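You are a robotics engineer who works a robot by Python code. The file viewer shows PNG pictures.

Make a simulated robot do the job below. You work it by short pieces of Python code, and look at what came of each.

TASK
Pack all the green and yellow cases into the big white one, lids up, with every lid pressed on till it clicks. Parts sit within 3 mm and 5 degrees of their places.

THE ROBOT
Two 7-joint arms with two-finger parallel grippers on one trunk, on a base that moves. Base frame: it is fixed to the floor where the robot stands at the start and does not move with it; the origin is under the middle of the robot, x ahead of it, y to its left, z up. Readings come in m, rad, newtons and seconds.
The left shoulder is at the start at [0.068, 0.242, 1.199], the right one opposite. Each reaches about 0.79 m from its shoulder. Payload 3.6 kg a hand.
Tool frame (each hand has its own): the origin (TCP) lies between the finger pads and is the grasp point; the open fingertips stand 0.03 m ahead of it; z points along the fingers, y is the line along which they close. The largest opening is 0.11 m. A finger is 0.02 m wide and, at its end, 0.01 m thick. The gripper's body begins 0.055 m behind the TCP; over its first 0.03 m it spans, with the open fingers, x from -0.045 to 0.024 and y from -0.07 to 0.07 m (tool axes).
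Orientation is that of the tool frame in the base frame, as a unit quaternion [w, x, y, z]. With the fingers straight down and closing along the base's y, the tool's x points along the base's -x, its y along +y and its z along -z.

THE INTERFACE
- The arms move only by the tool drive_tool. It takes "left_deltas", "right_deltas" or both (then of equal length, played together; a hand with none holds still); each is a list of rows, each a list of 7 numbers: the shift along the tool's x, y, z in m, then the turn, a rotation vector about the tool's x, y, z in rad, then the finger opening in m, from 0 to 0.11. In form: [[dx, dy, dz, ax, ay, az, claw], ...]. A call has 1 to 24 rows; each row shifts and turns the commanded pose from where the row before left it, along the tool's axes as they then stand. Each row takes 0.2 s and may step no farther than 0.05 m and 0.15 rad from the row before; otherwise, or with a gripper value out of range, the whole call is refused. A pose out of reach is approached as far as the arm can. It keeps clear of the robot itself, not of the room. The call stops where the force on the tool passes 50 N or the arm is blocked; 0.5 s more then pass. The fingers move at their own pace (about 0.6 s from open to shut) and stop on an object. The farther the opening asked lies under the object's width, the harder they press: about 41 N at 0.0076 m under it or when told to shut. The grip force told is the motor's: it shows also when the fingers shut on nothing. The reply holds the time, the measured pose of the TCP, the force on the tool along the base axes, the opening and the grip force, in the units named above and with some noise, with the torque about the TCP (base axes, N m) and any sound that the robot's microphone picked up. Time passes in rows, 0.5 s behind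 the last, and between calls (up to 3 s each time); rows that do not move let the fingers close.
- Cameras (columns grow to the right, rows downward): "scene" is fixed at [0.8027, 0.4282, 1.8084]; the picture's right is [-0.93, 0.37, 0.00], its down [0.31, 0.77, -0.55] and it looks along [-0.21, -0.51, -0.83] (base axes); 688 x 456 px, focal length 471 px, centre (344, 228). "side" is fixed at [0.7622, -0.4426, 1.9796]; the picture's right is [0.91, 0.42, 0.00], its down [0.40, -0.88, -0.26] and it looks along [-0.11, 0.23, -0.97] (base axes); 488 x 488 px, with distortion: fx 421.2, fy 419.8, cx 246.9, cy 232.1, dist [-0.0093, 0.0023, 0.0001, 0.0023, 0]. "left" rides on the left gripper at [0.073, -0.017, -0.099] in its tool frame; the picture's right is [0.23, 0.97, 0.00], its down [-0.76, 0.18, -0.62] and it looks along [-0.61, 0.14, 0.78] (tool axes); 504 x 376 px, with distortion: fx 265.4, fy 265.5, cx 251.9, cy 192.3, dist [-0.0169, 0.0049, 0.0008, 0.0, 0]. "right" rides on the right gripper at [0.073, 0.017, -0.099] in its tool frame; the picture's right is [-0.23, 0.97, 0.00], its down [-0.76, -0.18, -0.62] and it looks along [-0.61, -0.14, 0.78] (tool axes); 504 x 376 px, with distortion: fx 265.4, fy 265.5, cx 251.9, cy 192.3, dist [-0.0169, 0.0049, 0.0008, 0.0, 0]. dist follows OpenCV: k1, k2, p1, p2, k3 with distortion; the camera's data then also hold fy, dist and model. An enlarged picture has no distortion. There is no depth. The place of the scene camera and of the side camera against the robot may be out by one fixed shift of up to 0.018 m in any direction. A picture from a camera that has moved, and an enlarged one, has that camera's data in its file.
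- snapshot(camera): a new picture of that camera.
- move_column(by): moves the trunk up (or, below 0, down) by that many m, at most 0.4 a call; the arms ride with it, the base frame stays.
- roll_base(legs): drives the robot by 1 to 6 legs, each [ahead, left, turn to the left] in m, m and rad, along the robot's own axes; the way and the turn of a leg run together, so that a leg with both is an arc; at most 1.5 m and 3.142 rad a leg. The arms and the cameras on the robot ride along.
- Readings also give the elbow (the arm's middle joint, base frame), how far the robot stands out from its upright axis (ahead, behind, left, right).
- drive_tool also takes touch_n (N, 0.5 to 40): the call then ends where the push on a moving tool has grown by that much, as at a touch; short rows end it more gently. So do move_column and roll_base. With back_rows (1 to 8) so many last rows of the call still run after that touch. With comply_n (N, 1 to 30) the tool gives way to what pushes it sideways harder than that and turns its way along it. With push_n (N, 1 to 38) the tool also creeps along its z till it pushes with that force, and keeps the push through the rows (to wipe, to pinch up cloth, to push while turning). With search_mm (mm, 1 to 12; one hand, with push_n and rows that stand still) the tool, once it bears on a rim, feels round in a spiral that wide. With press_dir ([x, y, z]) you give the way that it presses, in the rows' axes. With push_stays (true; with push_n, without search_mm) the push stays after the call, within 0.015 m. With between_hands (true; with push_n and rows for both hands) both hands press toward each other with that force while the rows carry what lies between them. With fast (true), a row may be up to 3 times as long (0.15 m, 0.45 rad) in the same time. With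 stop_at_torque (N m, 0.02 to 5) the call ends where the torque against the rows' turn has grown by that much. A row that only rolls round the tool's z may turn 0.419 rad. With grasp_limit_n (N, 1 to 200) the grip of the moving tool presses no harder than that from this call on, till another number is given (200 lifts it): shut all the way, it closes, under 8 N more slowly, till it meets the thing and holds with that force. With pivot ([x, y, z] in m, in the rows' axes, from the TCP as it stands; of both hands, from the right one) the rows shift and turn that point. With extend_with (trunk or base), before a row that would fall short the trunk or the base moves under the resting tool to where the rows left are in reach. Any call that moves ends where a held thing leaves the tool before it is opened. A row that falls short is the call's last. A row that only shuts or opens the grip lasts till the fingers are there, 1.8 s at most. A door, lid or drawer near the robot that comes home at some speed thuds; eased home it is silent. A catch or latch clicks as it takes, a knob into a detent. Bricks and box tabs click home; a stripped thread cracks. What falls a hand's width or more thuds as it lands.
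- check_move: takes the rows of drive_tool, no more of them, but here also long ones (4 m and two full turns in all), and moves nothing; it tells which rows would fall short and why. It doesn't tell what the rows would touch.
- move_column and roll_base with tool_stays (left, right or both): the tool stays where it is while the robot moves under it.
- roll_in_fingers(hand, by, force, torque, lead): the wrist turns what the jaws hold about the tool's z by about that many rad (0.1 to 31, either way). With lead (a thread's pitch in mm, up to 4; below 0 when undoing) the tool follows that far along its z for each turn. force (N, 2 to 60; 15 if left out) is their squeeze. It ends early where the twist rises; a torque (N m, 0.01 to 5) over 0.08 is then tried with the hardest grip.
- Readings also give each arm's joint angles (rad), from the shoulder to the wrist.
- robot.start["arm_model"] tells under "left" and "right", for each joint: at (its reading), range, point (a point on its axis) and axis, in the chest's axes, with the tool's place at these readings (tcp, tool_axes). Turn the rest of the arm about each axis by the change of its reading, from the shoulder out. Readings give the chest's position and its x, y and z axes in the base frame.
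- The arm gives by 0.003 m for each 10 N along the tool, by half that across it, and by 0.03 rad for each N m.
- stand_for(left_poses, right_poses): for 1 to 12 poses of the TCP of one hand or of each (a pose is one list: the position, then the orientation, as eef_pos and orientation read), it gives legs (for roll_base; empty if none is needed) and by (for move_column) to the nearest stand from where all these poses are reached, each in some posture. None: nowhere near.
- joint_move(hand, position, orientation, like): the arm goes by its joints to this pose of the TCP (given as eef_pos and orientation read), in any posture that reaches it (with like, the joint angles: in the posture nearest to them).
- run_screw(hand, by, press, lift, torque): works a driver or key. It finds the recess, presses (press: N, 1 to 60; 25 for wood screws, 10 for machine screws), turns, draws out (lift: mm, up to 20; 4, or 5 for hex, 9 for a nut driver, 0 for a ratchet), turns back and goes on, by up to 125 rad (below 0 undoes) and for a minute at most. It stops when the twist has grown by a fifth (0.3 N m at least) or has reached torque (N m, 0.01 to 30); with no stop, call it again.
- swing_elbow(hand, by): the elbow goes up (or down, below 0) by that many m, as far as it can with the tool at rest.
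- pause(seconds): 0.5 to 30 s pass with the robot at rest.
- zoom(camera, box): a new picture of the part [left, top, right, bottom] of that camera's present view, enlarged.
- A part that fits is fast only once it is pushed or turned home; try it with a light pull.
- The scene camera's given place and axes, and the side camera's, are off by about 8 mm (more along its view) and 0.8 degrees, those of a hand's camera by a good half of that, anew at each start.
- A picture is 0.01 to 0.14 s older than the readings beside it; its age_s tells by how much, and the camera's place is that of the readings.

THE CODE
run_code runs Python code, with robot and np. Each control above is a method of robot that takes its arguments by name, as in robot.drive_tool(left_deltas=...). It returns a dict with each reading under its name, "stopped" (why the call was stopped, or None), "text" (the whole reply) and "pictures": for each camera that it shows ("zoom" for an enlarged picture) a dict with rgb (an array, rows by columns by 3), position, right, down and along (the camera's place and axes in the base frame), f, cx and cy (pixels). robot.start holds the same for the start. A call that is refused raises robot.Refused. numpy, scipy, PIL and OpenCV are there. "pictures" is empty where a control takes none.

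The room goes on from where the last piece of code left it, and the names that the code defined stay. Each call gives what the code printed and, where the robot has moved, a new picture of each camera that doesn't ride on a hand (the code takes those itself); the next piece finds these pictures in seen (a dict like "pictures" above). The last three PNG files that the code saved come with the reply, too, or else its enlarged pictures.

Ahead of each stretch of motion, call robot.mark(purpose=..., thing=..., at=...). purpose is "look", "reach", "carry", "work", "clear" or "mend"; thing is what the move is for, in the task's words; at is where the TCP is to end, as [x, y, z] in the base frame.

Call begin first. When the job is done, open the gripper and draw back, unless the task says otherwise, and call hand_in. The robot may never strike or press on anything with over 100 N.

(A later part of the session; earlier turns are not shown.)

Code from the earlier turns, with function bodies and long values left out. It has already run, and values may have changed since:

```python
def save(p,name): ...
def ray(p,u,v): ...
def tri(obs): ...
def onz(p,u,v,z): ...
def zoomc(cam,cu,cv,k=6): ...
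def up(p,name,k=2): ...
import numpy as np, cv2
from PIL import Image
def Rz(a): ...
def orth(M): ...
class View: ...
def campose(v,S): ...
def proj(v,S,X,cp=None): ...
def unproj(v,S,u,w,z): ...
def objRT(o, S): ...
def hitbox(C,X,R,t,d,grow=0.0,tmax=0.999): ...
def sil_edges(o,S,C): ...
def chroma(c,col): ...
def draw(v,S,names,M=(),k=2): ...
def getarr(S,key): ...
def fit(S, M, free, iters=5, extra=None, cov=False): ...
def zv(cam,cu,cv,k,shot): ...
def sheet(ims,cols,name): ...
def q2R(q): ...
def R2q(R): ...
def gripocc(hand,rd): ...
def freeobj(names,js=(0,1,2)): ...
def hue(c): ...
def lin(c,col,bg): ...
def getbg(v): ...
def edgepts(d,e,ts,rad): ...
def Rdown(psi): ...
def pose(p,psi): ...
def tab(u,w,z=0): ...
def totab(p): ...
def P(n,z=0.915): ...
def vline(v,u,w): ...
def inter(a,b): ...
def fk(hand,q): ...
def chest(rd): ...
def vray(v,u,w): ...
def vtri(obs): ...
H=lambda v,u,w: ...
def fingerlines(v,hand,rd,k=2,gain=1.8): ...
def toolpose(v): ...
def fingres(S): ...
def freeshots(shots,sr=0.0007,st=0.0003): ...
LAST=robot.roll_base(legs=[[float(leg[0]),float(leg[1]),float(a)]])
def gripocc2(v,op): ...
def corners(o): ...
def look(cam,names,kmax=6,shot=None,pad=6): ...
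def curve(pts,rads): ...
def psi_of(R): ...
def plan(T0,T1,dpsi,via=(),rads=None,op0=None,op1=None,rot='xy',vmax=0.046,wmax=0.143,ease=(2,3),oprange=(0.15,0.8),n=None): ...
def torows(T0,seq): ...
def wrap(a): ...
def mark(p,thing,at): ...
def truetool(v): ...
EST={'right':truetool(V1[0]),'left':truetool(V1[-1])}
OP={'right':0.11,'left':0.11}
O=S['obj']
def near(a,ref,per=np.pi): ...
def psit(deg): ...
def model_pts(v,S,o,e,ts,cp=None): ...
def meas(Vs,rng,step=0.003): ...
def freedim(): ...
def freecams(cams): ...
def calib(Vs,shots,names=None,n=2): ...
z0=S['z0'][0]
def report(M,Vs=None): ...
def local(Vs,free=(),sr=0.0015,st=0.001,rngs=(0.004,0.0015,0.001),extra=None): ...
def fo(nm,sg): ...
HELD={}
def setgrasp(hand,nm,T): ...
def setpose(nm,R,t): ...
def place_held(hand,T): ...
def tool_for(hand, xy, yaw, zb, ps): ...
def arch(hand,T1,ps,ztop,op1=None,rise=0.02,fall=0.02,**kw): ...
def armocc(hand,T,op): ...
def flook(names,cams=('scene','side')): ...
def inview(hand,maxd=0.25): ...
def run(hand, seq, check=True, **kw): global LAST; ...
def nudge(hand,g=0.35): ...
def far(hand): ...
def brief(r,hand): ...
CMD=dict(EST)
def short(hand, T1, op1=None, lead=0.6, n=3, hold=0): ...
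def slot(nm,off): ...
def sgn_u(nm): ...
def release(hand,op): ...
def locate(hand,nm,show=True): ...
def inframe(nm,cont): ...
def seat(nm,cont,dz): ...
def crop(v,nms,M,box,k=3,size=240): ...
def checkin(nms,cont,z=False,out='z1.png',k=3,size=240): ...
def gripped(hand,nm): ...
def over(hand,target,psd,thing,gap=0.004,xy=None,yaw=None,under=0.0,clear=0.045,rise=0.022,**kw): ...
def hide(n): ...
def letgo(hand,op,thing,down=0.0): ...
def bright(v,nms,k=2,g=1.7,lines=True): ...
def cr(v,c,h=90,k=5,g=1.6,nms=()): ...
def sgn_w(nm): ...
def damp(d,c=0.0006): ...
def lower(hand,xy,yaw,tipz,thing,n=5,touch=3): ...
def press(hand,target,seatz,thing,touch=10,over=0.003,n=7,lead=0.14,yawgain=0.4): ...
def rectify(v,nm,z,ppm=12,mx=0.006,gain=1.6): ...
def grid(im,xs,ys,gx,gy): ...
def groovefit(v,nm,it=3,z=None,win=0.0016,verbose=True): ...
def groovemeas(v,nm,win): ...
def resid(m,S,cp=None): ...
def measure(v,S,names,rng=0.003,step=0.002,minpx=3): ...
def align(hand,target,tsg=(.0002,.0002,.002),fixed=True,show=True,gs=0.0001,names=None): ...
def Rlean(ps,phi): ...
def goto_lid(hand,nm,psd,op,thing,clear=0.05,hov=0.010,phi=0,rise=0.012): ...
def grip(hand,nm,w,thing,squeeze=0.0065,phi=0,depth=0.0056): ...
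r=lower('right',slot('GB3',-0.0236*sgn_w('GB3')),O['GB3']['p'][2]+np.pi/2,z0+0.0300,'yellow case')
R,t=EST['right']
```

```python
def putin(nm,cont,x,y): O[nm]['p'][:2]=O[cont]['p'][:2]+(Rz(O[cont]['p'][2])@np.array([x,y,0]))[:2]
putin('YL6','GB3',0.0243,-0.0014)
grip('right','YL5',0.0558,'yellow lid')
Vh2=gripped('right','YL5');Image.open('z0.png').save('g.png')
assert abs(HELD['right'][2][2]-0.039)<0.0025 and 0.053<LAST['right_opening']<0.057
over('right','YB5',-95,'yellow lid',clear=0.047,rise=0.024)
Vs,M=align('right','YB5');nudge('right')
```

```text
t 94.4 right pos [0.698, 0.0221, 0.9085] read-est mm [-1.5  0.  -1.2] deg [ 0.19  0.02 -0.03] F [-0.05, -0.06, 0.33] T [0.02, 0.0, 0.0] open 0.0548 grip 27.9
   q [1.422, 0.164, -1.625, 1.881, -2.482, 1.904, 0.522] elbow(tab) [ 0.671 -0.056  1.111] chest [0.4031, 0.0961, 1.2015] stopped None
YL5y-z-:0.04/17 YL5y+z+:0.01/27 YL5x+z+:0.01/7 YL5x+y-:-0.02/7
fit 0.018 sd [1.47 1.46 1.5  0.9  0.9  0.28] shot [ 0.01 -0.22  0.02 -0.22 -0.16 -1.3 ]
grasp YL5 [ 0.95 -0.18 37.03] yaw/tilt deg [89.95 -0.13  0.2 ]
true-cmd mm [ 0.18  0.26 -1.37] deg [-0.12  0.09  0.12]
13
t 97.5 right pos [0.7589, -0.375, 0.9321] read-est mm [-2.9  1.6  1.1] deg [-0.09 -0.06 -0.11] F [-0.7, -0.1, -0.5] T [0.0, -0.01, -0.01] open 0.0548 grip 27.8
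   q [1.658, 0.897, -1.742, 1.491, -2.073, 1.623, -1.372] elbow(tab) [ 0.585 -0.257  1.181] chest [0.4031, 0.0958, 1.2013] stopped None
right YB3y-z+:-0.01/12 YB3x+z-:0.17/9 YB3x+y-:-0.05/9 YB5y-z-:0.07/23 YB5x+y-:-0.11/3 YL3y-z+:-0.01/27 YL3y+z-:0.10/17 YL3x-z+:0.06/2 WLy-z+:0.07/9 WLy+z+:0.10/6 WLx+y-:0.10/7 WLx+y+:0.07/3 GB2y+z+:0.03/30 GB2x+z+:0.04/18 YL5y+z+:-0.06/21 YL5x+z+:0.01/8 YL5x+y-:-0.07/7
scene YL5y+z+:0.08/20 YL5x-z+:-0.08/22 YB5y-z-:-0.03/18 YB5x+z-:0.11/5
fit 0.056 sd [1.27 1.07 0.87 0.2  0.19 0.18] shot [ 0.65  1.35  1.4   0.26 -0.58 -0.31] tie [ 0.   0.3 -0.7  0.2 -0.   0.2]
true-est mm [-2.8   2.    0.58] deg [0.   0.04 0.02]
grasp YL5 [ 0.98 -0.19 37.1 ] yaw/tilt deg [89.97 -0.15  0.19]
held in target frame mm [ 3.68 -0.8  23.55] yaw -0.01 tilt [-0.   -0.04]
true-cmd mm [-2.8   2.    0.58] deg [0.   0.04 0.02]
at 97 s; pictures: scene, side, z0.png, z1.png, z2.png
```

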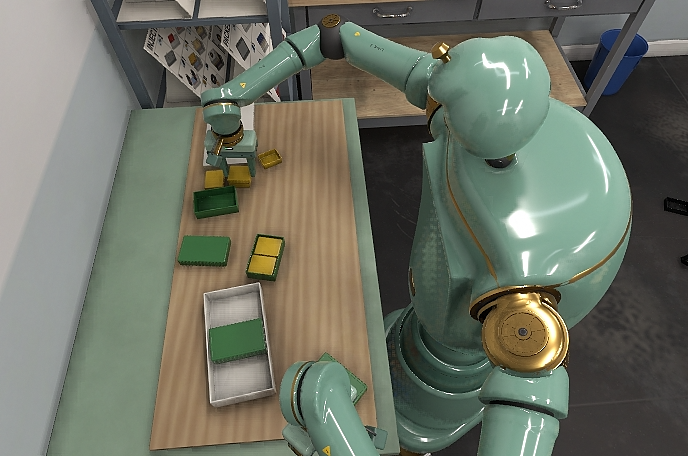

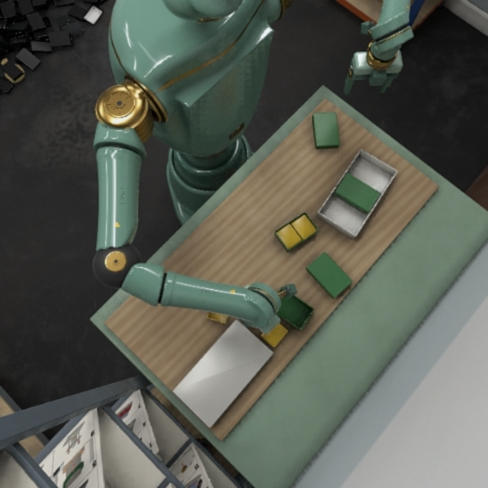

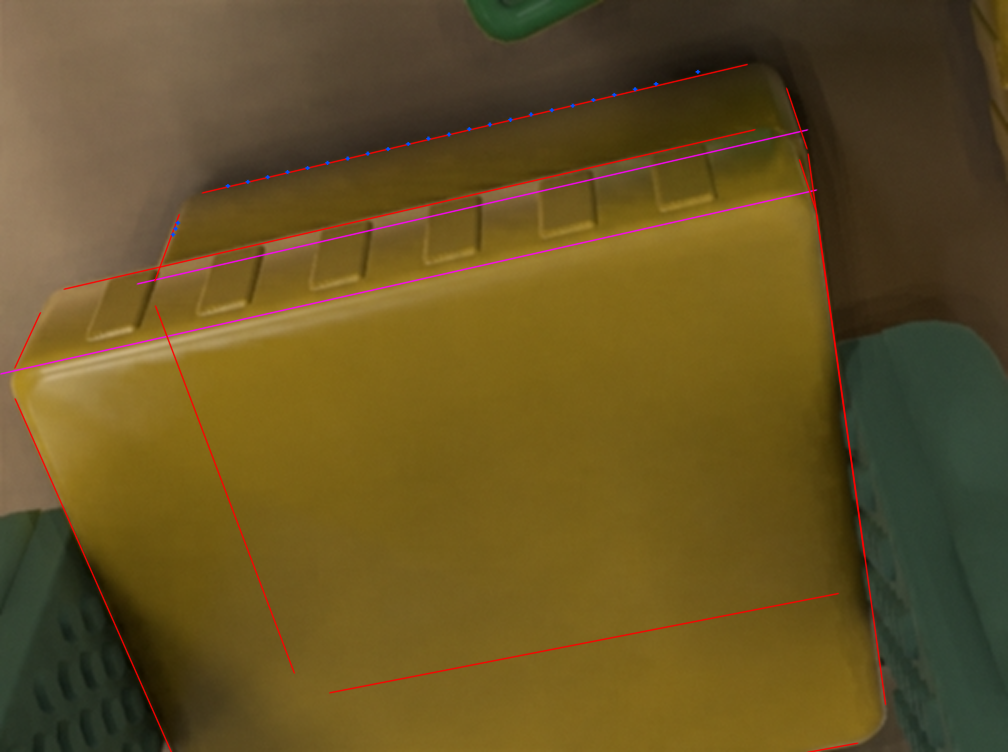

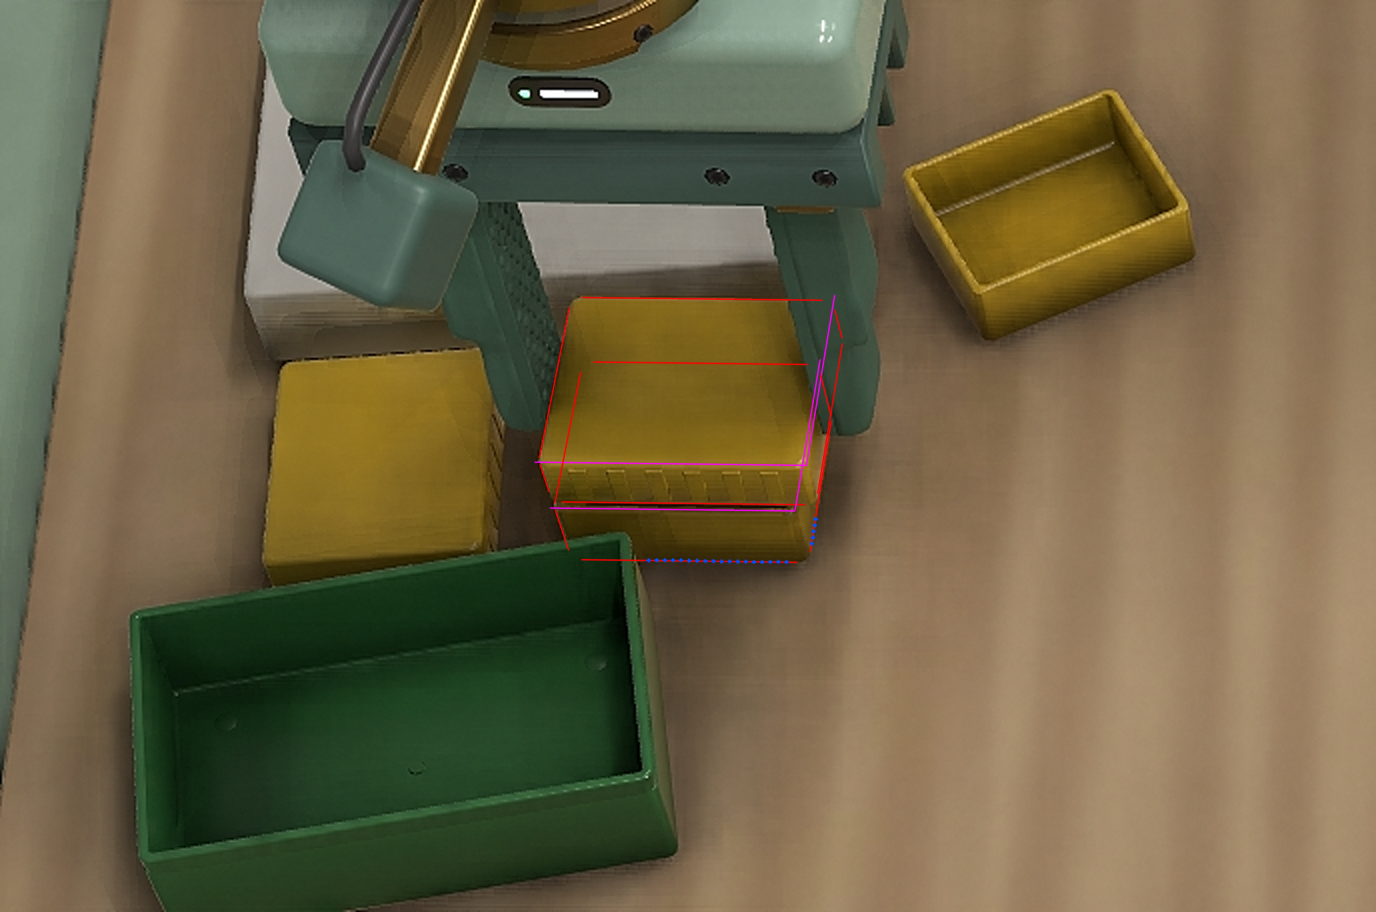

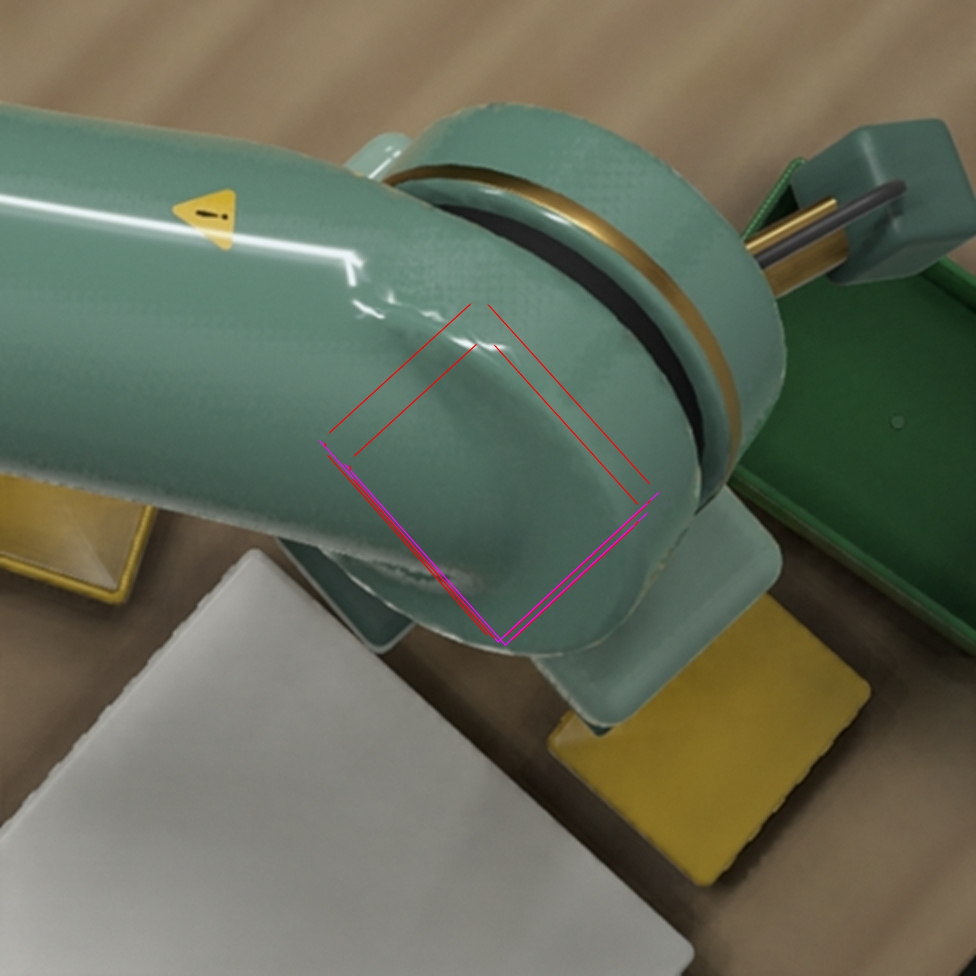

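```python
r=press('right','YB5',0.006,'yellow lid',over=0.003,n=8,lead=0.12)
assert 'snap' in str(r.get('heard'))
place_held('right',toolpose(View(robot.snapshot(camera='right')['pictures']['right'],'right','x')));inframe('YL5','YB5')
assert O['YL5']['p'][3]<0.0085
hide('YB5')
over('right','GB2',-173,'yellow case',gap=0.002,xy=slot('GB2',0.0238*sgn_u('GB2')),yaw=O['GB2']['p'][2]+np.pi/2,under=0.0065,rise=0.04)
Vs,M=align('right','GB2',fixed=False);nudge('right')
```

```text
t 99.2 right pos [0.7647, -0.3776, 0.9244] read-est mm [ 3.2 -1.3 13.3] deg [-0.1  -0.1  -0.23] F [1.4, 0.7, 2.5] T [0.02, 0.06, -0.01] open 0.0548 grip 27.7
   q [1.641, 0.88, -1.74, 1.449, -2.066, 1.606, -1.388] elbow(tab) [ 0.589 -0.254  1.178] chest [0.4029, 0.0962, 1.2012] stopped stopped in row 6 (right hand): the force on the tool changed by as much as was asked; the commanded pose now lies on the row's line, as far along as the tool got
   >> stopped in row 6 (right hand) : the force on the tool changed by as much as was asked; the commanded pose now lies on the row's line, as far along as the tool got
Traceback (most recent call last):
  File "code65", line 3, in <module>
    assert 'snap' in str(r.get('heard'))
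           ^^^^^^^^^^^^^^^^^^^^^^^^^^^^^
AssertionError
at 99 s; pictures: scene, side
```

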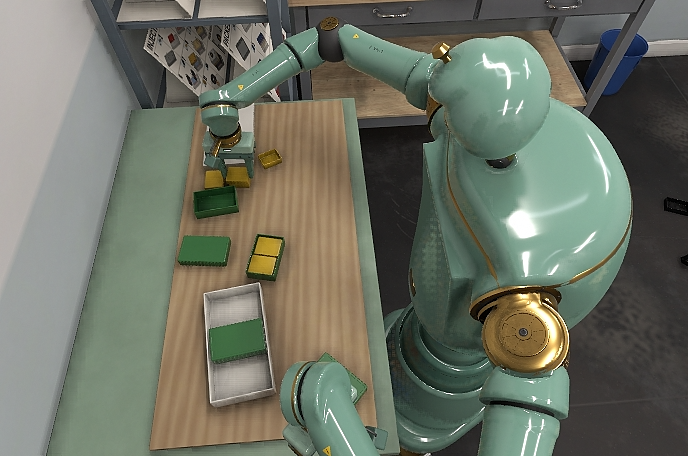

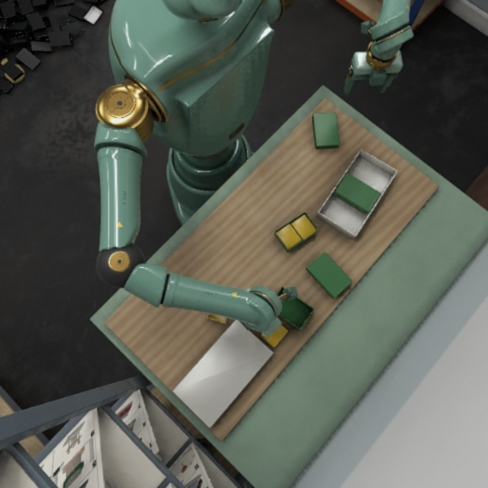

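```python
pb=O['YB5']['p'].copy()
Vs,M=align('right','YB5',tsg=(.001,.001,.01));print('box moved',(O['YB5']['p']-pb)[:3]*1e3)
```

```text
right YB3x+z-:0.10/3 YB3x+y-:-0.00/9 YB5y-z-:0.03/25 YB5x+y-:-0.06/2 YL3y-z+:0.00/27 YL3y+z-:0.12/10 WLy-z+:0.03/7 WLy+z+:0.06/4 WLx+y-:0.01/7 WLx+y+:0.04/10 GB2y+z+:0.02/30 GB2x+z+:0.01/18 YL5y+z+:-0.03/27 YL5x+z+:0.01/7 YL5x+y-:-0.06/4
scene YL5y+z+:0.10/21 YL5x-z+:-0.05/5 YB5y-z-:0.00/18 YB5x+z-:0.17/13
fit 0.058 sd [1.33 1.19 0.94 0.2  0.19 0.18] shot [ 0.18  0.22 -0.06 -0.67 -1.01  0.02] tie [-0.1 -0.3 -0.2  0.1 -0.1  0.4]
true-est mm [-0.7  -0.97  0.43] deg [ 0.01 -0.01 -0.1 ]
grasp YL5 [ 0.95 -0.18 37.12] yaw/tilt deg [-90.    -0.16   0.18]
held in target frame mm [-1.9   0.77 16.74] yaw 0.09 tilt [-0.03 -0.02]
box moved [ 0.5062 -0.3944 -3.8413]
at 99 s; pictures: z0.png, z1.png, z2.png
```

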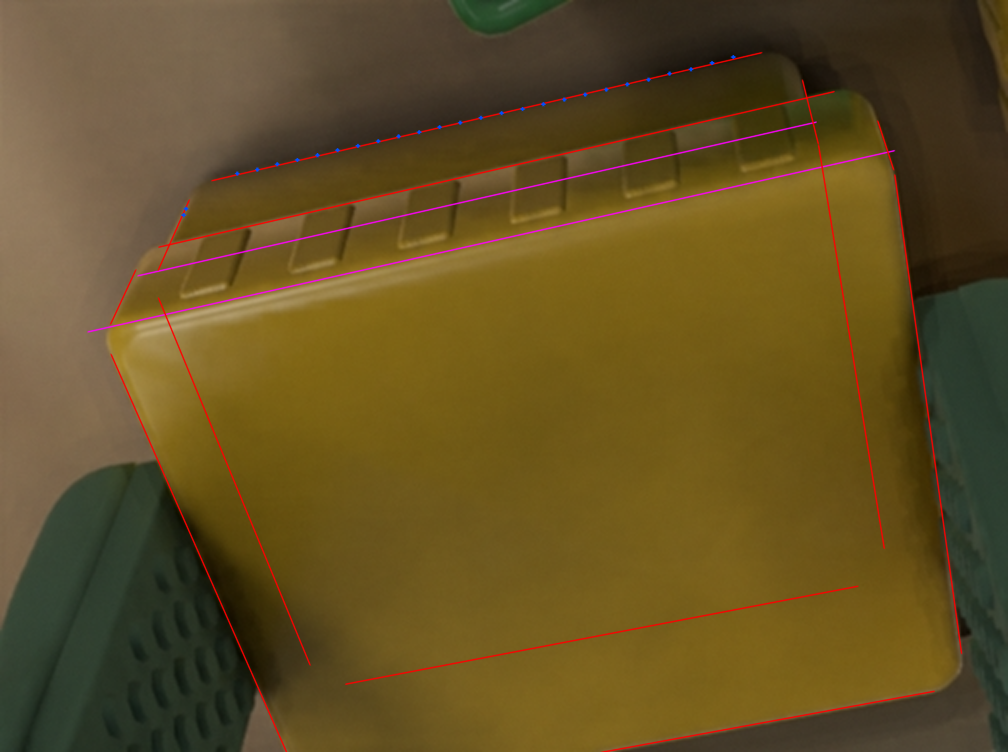

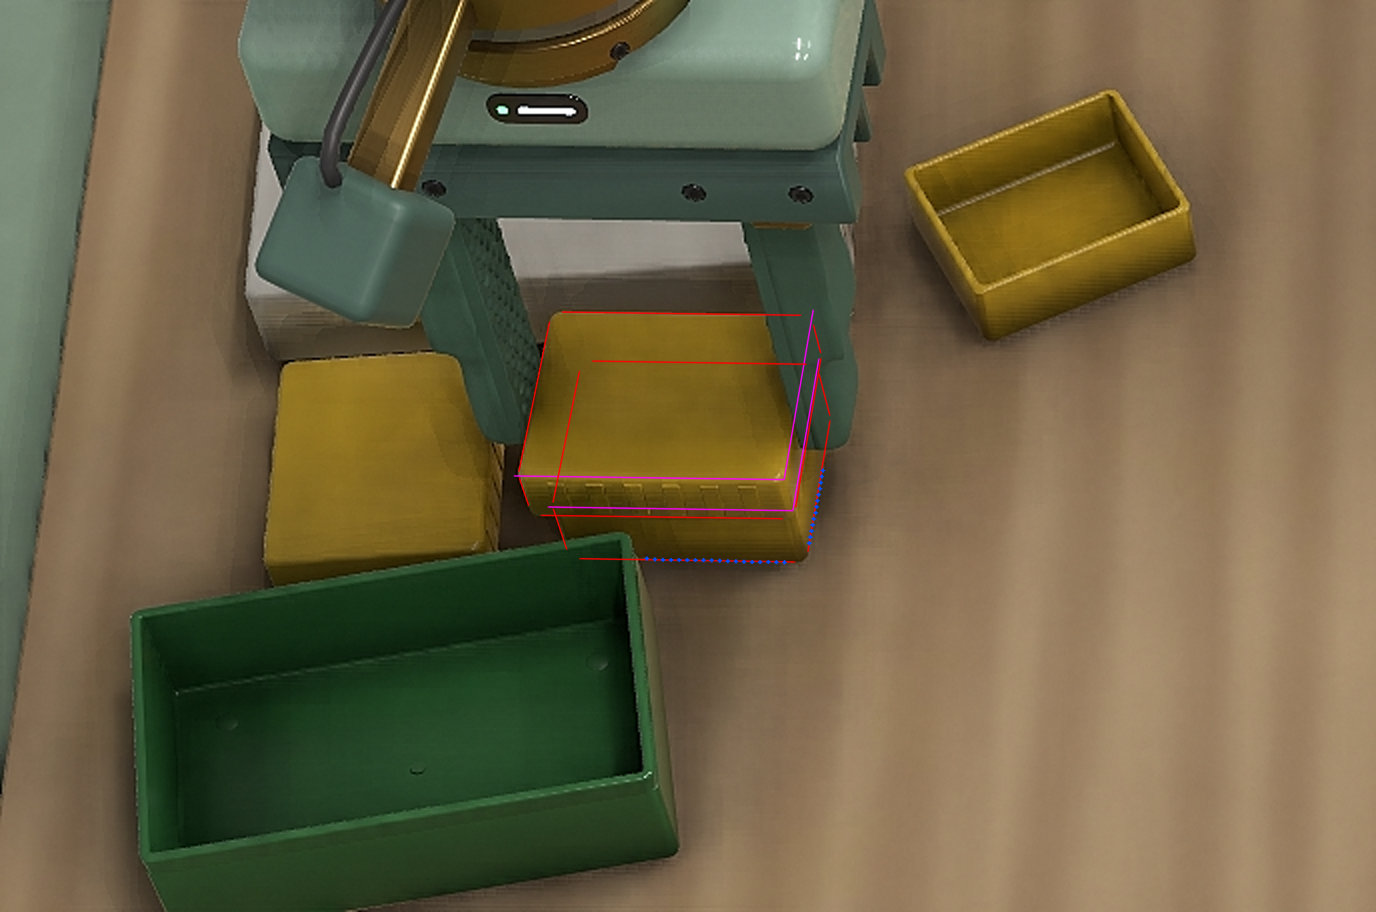

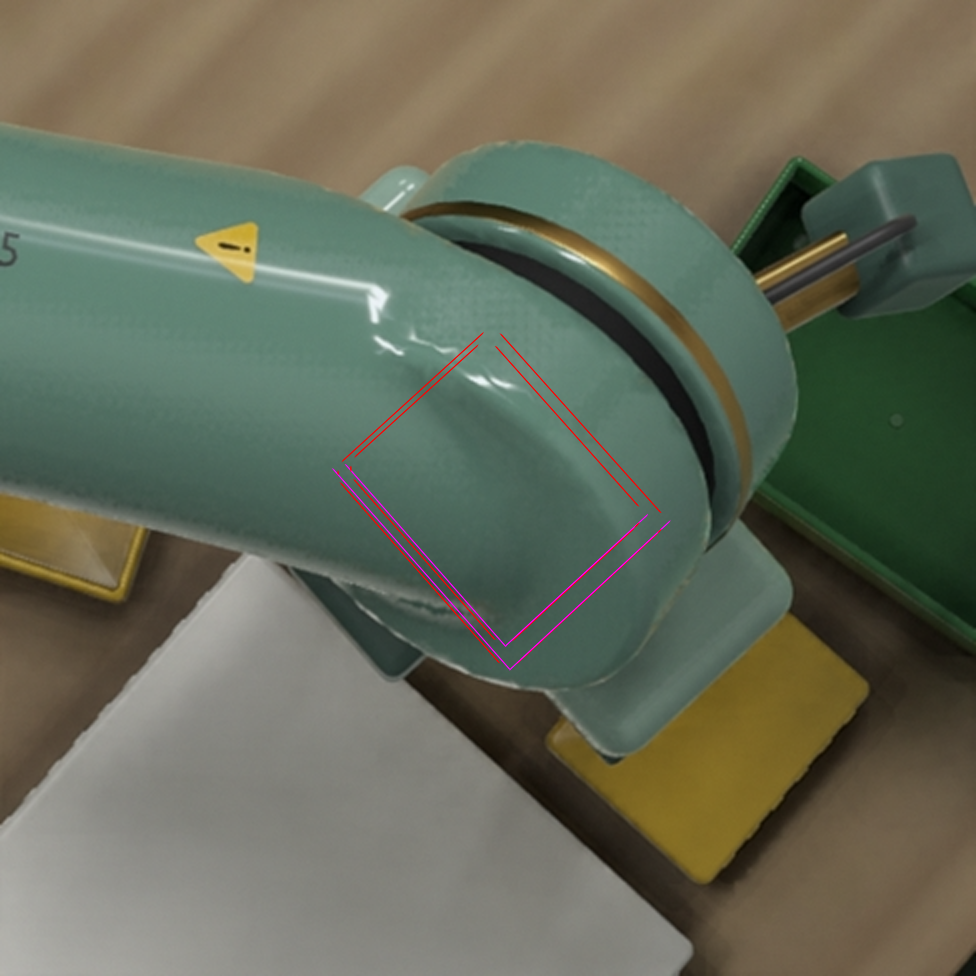

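```python
R,t=EST['right'];CMD['right']=(CMD['right'][0],t.copy());op=OP['right']
d=np.r_[0.85*(O['YB5']['p'][:2]-O['YL5']['p'][:2]),0]
seq=[(R,t+d*0.6+[0,0,0.0012],op),(R,t+d+[0,0,0.0008],op)]+[(R,t+d+[0,0,-z],op) for z in(0.001,0.004,0.008,0.0115,0.0135)]
mark('mend','yellow lid',t+d-[0,0,0.0107]);r=run('right',seq,touch_n=10)
Vs,M=align('right','YB5',tsg=(.001,.001,.01),fixed=False)
```

```text
t 100.8 right pos [0.763, -0.3764, 0.9141] read-est mm [0.2 0.9 2.8] deg [-0.11 -0.09 -0.13] F [-2.2, -1.0, 8.2] T [-0.02, 0.04, 0.0] open 0.0548 grip 26.9
   q [1.616, 0.876, -1.738, 1.445, -2.072, 1.581, -1.374] elbow(tab) [ 0.59  -0.254  1.175] chest [0.4034, 0.0964, 1.2015] stopped None
   >> heard : snap
right YB3x+y-:0.03/6 YL3y-z+:-0.04/27 YL3y+z-:0.04/8 YL3x-z+:0.11/12 YL3x+y-:0.32/7 WLy-z+:-0.10/5 WLy+z+:-0.12/3 WLx+y-:0.03/6 WLx+y+:0.00/7 GB2y+z+:-0.02/30 GB2x+z+:-0.02/19 YL5y+z+:0.00/27 YL5x+z+:0.02/8 YL5x+y-:-0.02/7
fit 0.052 sd [1.36 1.37 0.93 0.21 0.19 0.19] shot [ 0.3   0.56  1.29 -0.03 -0.31 -0.03] tie [-0.4 -0.4  0.4 -0.1 -0.3  0.2]
true-est mm [-0.39  0.11  2.46] deg [-0.11 -0.02 -0.07]
grasp YL5 [ 0.89 -0.19 37.08] yaw/tilt deg [-89.98  -0.15   0.16]
held in target frame mm [0.08 0.29 5.74] yaw -0.0 tilt [0.07 0.06]
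at 101 s; pictures: scene, side, z0.png
```

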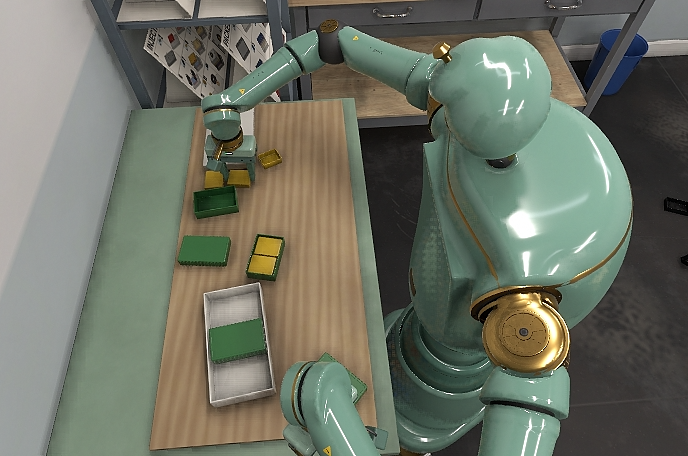

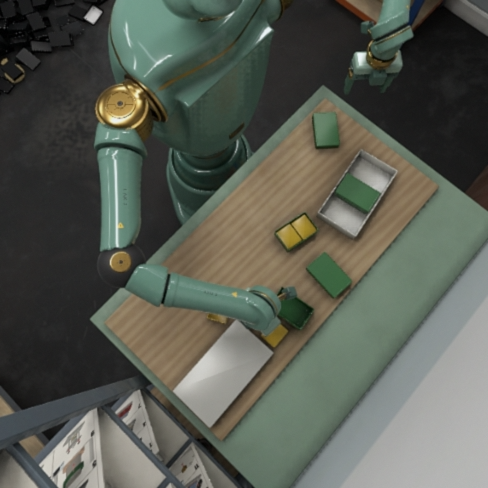

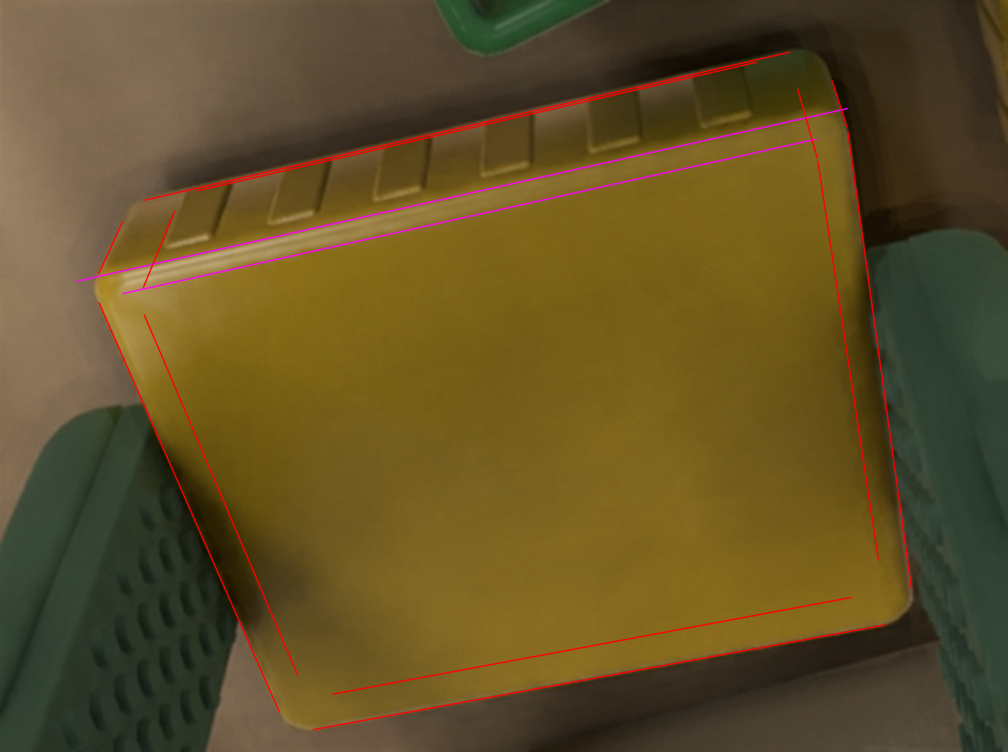

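```python
_arch=arch
def arch(hand,T1,ps,ztop,op1=None,rise=0.02,fall=0.02,**kw):
    up_=np.array([0,0,0.008]);seq=_arch(hand,(T1[0],T1[1]+up_),ps,ztop,op1,rise,max(fall-0.008,0.006),**kw)
    op=seq[-1][2];return seq+[(T1[0],T1[1]+up_*0.4,op),(T1[0],T1[1],op)]
hide('YB5')
over('right','GB2',-173,'yellow case',gap=0.002,xy=slot('GB2',0.0238*sgn_u('GB2')),yaw=O['GB2']['p'][2]+np.pi/2,under=0.0065,rise=0.04)
Vs,M=align('right','GB2',fixed=False);nudge('right',0.2)
```

```text
16
t 104.5 right pos [0.8594, -0.33, 0.9476] read-est mm [ 0.9 -0.8  1.4] deg [-0.01 -0.39 -0.09] F [0.8, -0.4, 0.5] T [0.02, 0.0, 0.01] open 0.0548 grip 27.3
   q [1.604, 0.531, -1.59, 1.04, -2.159, 1.761, -0.173] elbow(tab) [ 0.65  -0.167  1.168] chest [0.4039, 0.0966, 1.2009] stopped None
right YL3y+z+:-0.00/9 YL3x-z+:0.01/22 YL3x-y-:-0.06/7 WLy-z-:0.11/5 GB2y-z+:0.14/12 GB2y+z+:0.08/8 GB2x-z-:0.16/32 GB2x+z+:0.02/32 GB2x-y-:-0.05/14 GB2x-y+:-0.08/14 GB3y-z-:-0.18/16 GB3x+z+:-0.04/4 GB3x+y-:-0.03/14 GL2x-z+:-0.08/2 GL2x+z+:0.03/4 GL2y-z+:0.02/3 GL2y+z+:-0.05/7 YL5y+z+:0.01/3 YL5x-z+:1.41/3 YL5x+z+:0.02/7 YL5x+y-:0.01/7
fit 0.067 sd [0.65 1.19 0.61 0.23 0.2  0.17] shot [-0.4  -0.93 -0.91 -1.62  0.69 -0.28] tie [-0.1 -0.2  0.4 -0.1 -0.1  0.5]
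true-est mm [ 0.41 -0.87  1.12] deg [-0.05 -0.32  0.04]
grasp YL5 [ 0.89 -0.16 37.04] yaw/tilt deg [-89.94  -0.15   0.15]
held in target frame mm [-24.43   0.98  39.36] yaw 0.05 tilt [-0.32  0.  ]
true-cmd mm [ 0.41 -0.87  1.12] deg [-0.05 -0.32  0.04]
at 104 s; pictures: scene, side, z0.png
```

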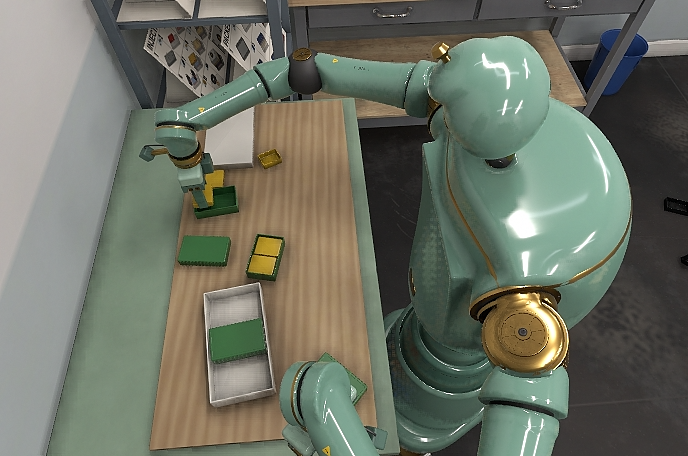

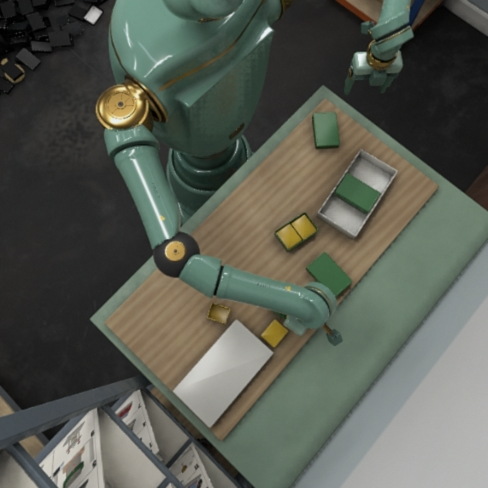

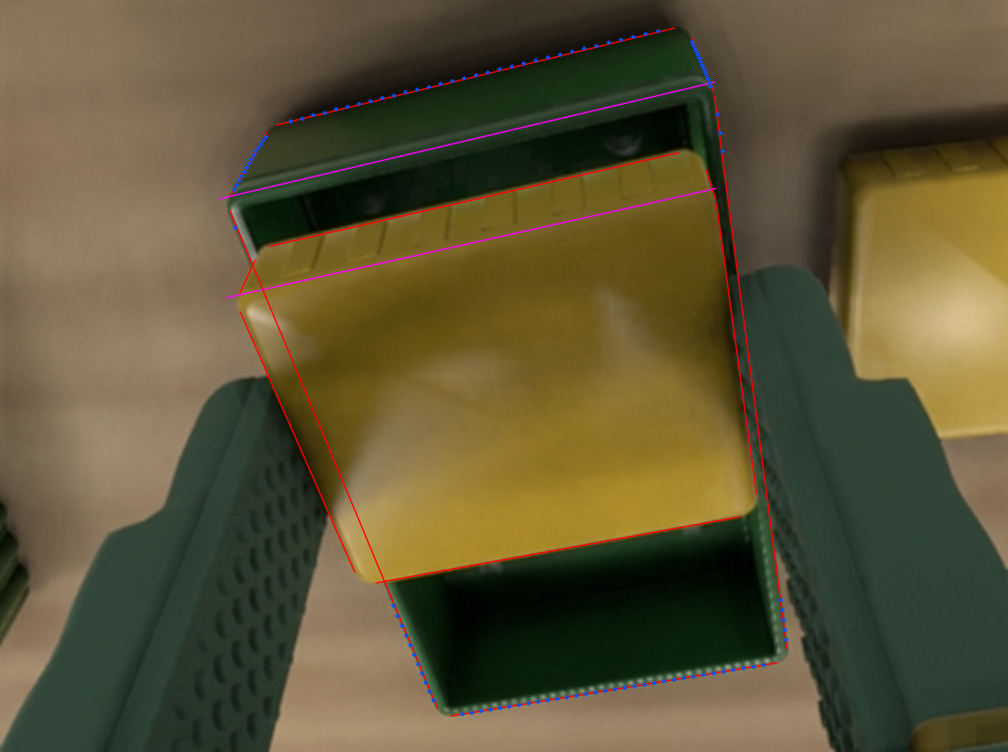

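```python
def damp(d,c=None): return d*0.45
r=lower('right',slot('GB2',0.0235*sgn_u('GB2')),O['GB2']['p'][2]+np.pi/2,z0+0.0297,'yellow case')
Vs,M=align('right','GB2',tsg=(.001,.001,.01),fixed=False);nudge('right',0.5)
```

```text
t 105.9 right pos [0.8583, -0.3287, 0.9287] read-est mm [-0.3  0.9 -2. ] deg [ 0.05 -0.08 -0.11] F [0.5, 0.9, -0.4] T [0.01, 0.01, -0.03] open 0.0548 grip 27.3
   q [1.573, 0.527, -1.587, 1.038, -2.162, 1.726, -0.157] elbow(tab) [ 0.652 -0.168  1.16 ] chest [0.4038, 0.0965, 1.2009] stopped None
right YL3y-z-:0.33/4 YL3y+z+:-0.00/10 YL3x-z+:0.02/22 YL3x-y-:-0.11/7 WLy-z-:0.07/2 GB2y-z+:0.08/17 GB2y+z+:0.10/8 GB2x-z-:0.09/32 GB2x-y-:-0.08/14 GB2x-y+:-0.14/14 GL2x-z+:0.05/1 GL2x+z+:-0.06/4 GL2y-z+:0.17/1 GL2y+z+:-0.05/7 YL5y+z+:0.01/6 YL5x-z+:0.25/2 YL5x+z+:0.05/5
fit 0.065 sd [0.87 1.3  0.86 0.23 0.24 0.17] shot [ 0.11  0.11 -0.01 -0.97  1.24 -0.28] tie [ 0.2  1.7  0.8 -0.   0.3 -0.1]
true-est mm [-1.33  0.69 -0.35] deg [ 0.04 -0.05  0.04]
grasp YL5 [ 0.87 -0.34 36.96] yaw/tilt deg [-89.94  -0.15   0.18]
held in target frame mm [-22.61  -0.16  22.4 ] yaw 0.17 tilt [-0.36 -0.08]
true-cmd mm [-1.   -0.01  0.55] deg [-0.   -0.3   0.07]
at 106 s; pictures: scene, side, z0.png
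```

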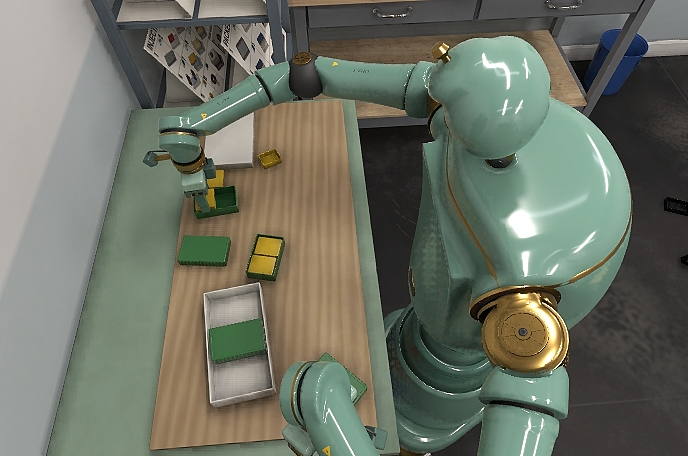

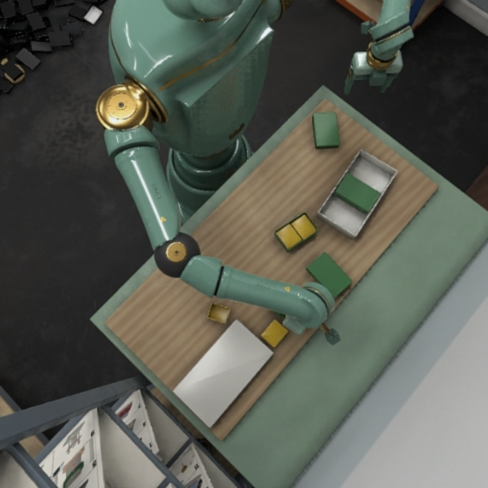

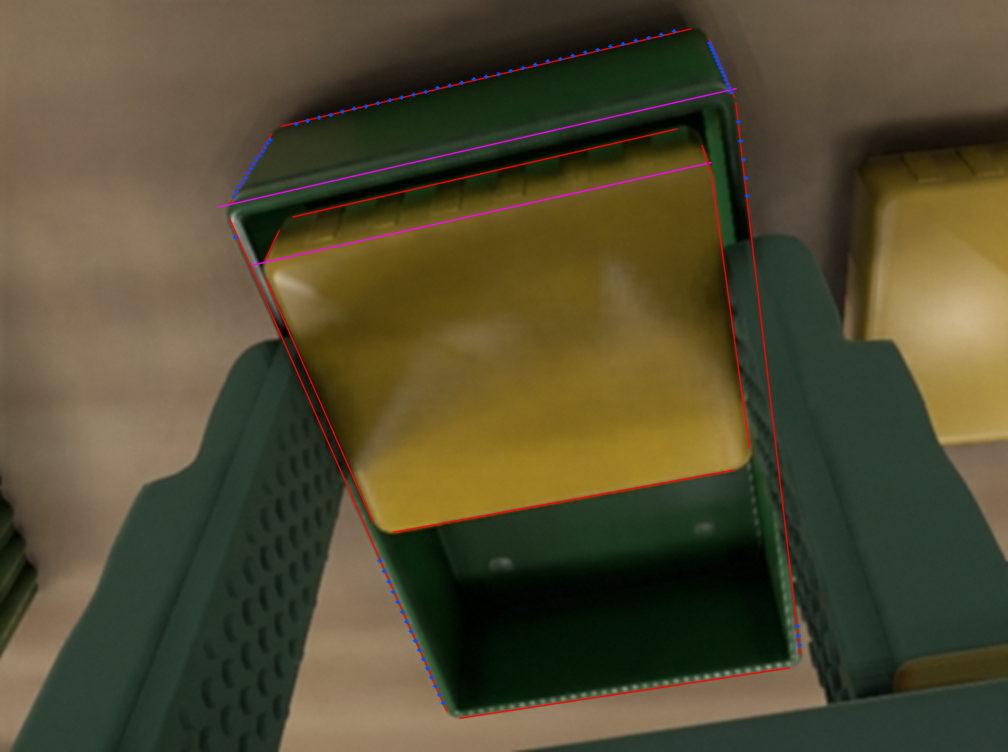

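```python
R,t=EST['right'];a=O['GB2']['p'][2]
d=0.0012*sgn_u('GB2')*np.array([np.cos(a),np.sin(a),0])+[0,0,0.0001]
mark('carry','yellow case',t+d);r=run('right',[(R,t+d*0.6,OP['right']),(R,t+d,OP['right'])])
Vs,M=align('right','GB2',tsg=(.001,.001,.01),fixed=False)
```

```text
t 106.7 right pos [0.8598, -0.3278, 0.9301] read-est mm [ 1.3  1.3 -0.3] deg [ 0.12 -0.04 -0.04] F [-1.4, -0.9, 1.0] T [-0.01, 0.05, 0.02] open 0.0548 grip 27.9
   q [1.573, 0.518, -1.587, 1.021, -2.159, 1.726, -0.166] elbow(tab) [ 0.653 -0.163  1.155] chest [0.4036, 0.0966, 1.2009] stopped None
right YL3y+z+:-0.02/10 YL3x-z+:0.04/22 YL3x+z-:0.43/2 YL3x-y-:-0.07/7 WLy-z-:0.02/2 GB2y-z+:0.05/18 GB2y+z+:0.05/5 GB2x-z-:0.14/32 GB2x-y-:-0.10/14 GB2x-y+:-0.12/14 GL2x-z+:0.01/1 GL2x+z+:-0.04/4 GL2y-z+:0.09/2 GL2y+z+:-0.05/7 YL5y+z+:0.00/6 YL5x+z+:0.02/5
fit 0.068 sd [0.81 1.29 0.84 0.24 0.23 0.17] shot [-0.08  0.14  0.45 -0.79  0.75 -0.45] tie [ 0.1  0.7  0.3  0.   0.1 -0. ]
true-est mm [ 0.49  0.01 -0.28] deg [0.07 0.05 0.04]
grasp YL5 [ 0.88 -0.41 36.93] yaw/tilt deg [-89.95  -0.15   0.19]
held in target frame mm [-23.82  -0.19  22.25] yaw 0.28 tilt [-0.3  -0.14]
at 107 s; pictures: scene, side, z0.png
```

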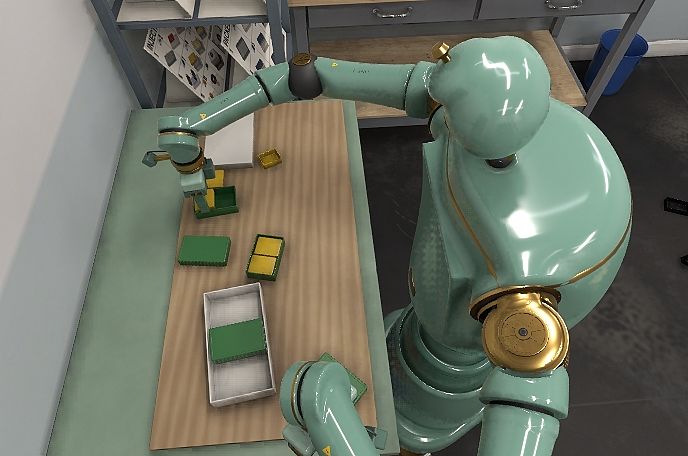

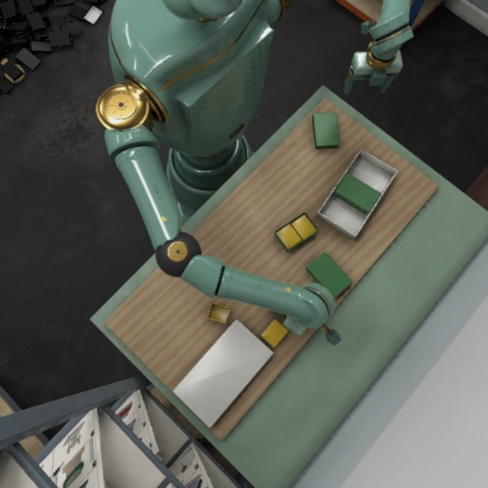

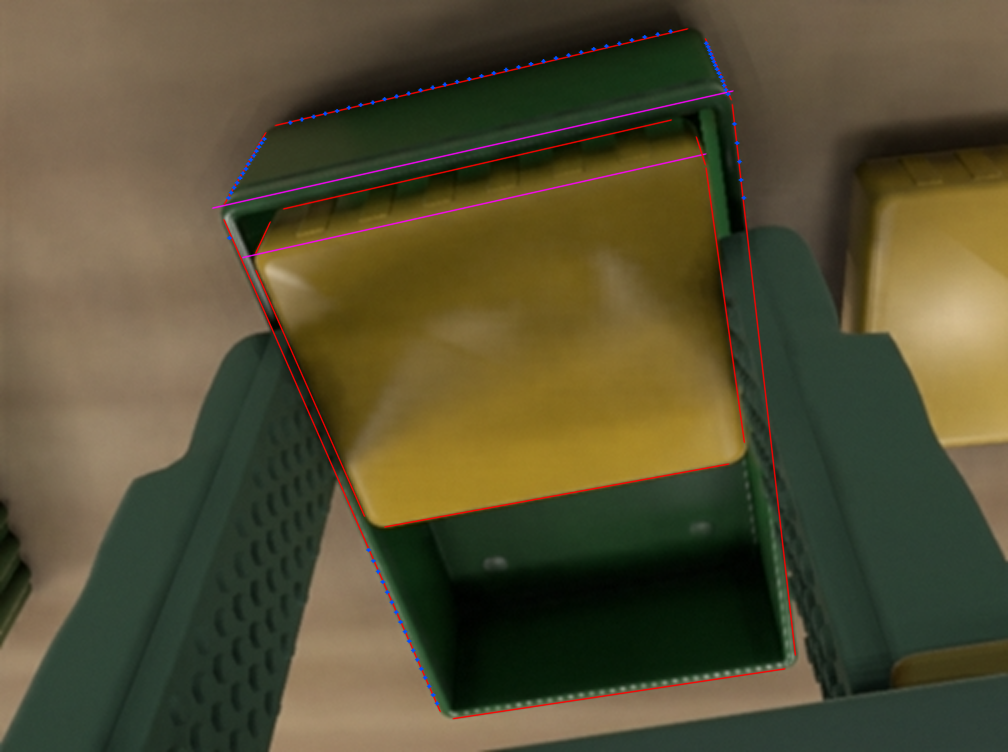

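```python
R,t=EST['right'];mark('clear','yellow case',t);run('right',[(R,t+[0,0,0.0005],0.062)]);HELD.pop('right')
seat('YL5','GB2',0.0087)
goto_lid('right','YL3',-90,0.060,'yellow lid',clear=0.04)
Vh,M=locate('right','YL3');nudge('right',0.2)
checkin(['YL5'],'GB2')
```

```text
t 107.3 right pos [0.8598, -0.3274, 0.9296] read-est mm [ 0.8  1.7 -1. ] deg [-0.05  0.04 -0.07] F [0.0, -0.6, -0.3] T [0.0, 0.01, 0.01] open 0.0639 grip 8.6
   q [1.571, 0.518, -1.587, 1.023, -2.159, 1.728, -0.164] elbow(tab) [ 0.653 -0.163  1.155] chest [0.4038, 0.0966, 1.2008] stopped None
16 every row is in reach
t 108.6 right pos [0.8558, -0.3373, 0.9559] read-est mm [32.6 62.7 30.6] deg [  0.05  -0.27 -72.79] F [-0.2, -0.1, 0.1] T [-0.03, 0.0, 0.0] open 0.0587 grip 0.1
   q [1.634, 0.557, -1.62, 1.061, -2.131, 1.761, -0.363] elbow(tab) [ 0.646 -0.175  1.175] chest [0.404, 0.0968, 1.2008] stopped stopped in row 5 (right hand): the held thing left the tool; the commanded pose is now the measured one
   >> stopped in row 5 (right hand) : the held thing left the tool; the commanded pose is now the measured one
YL3x-z+:0.02/18 YL3x+z-:0.31/5 YL3x-y-:-0.04/7 YL3x+y+:-0.07/7 WLy-z-:-0.10/10 GB2x-y-:-0.43/8 GB3y-z-:-0.35/35 GB3y+z+:-0.12/7 GL2x-z+:-0.19/1 GL2x+z+:0.22/4 GL2y+z+:0.01/8 YL5y+z+:-0.56/19 YL6y-z+:0.01/5 YL6x+z+:0.02/22
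fit 0.119 sd [0.66 1.24 0.6  0.24 0.24 0.21] shot [-0.31 -0.03  1.08  0.05  0.32  0.12]
true-cmd mm [-1.58 -0.42 -0.43] deg [ -0.09  -0.17 -72.71]
YL5y-z+:-0.01/25 YL5y+z-:-0.21/21 YL5x-y+:0.09/7 GB2x-y-:-0.29/4
YL5 in GB2 [-23.62   4.29   8.7 ] yaw 3.29 tilt [0. 0.]
[ 0.5   1.99 29.41  0.18  1.32  7.62]
at 109 s; pictures: scene, side, z0.png, z1.png
```

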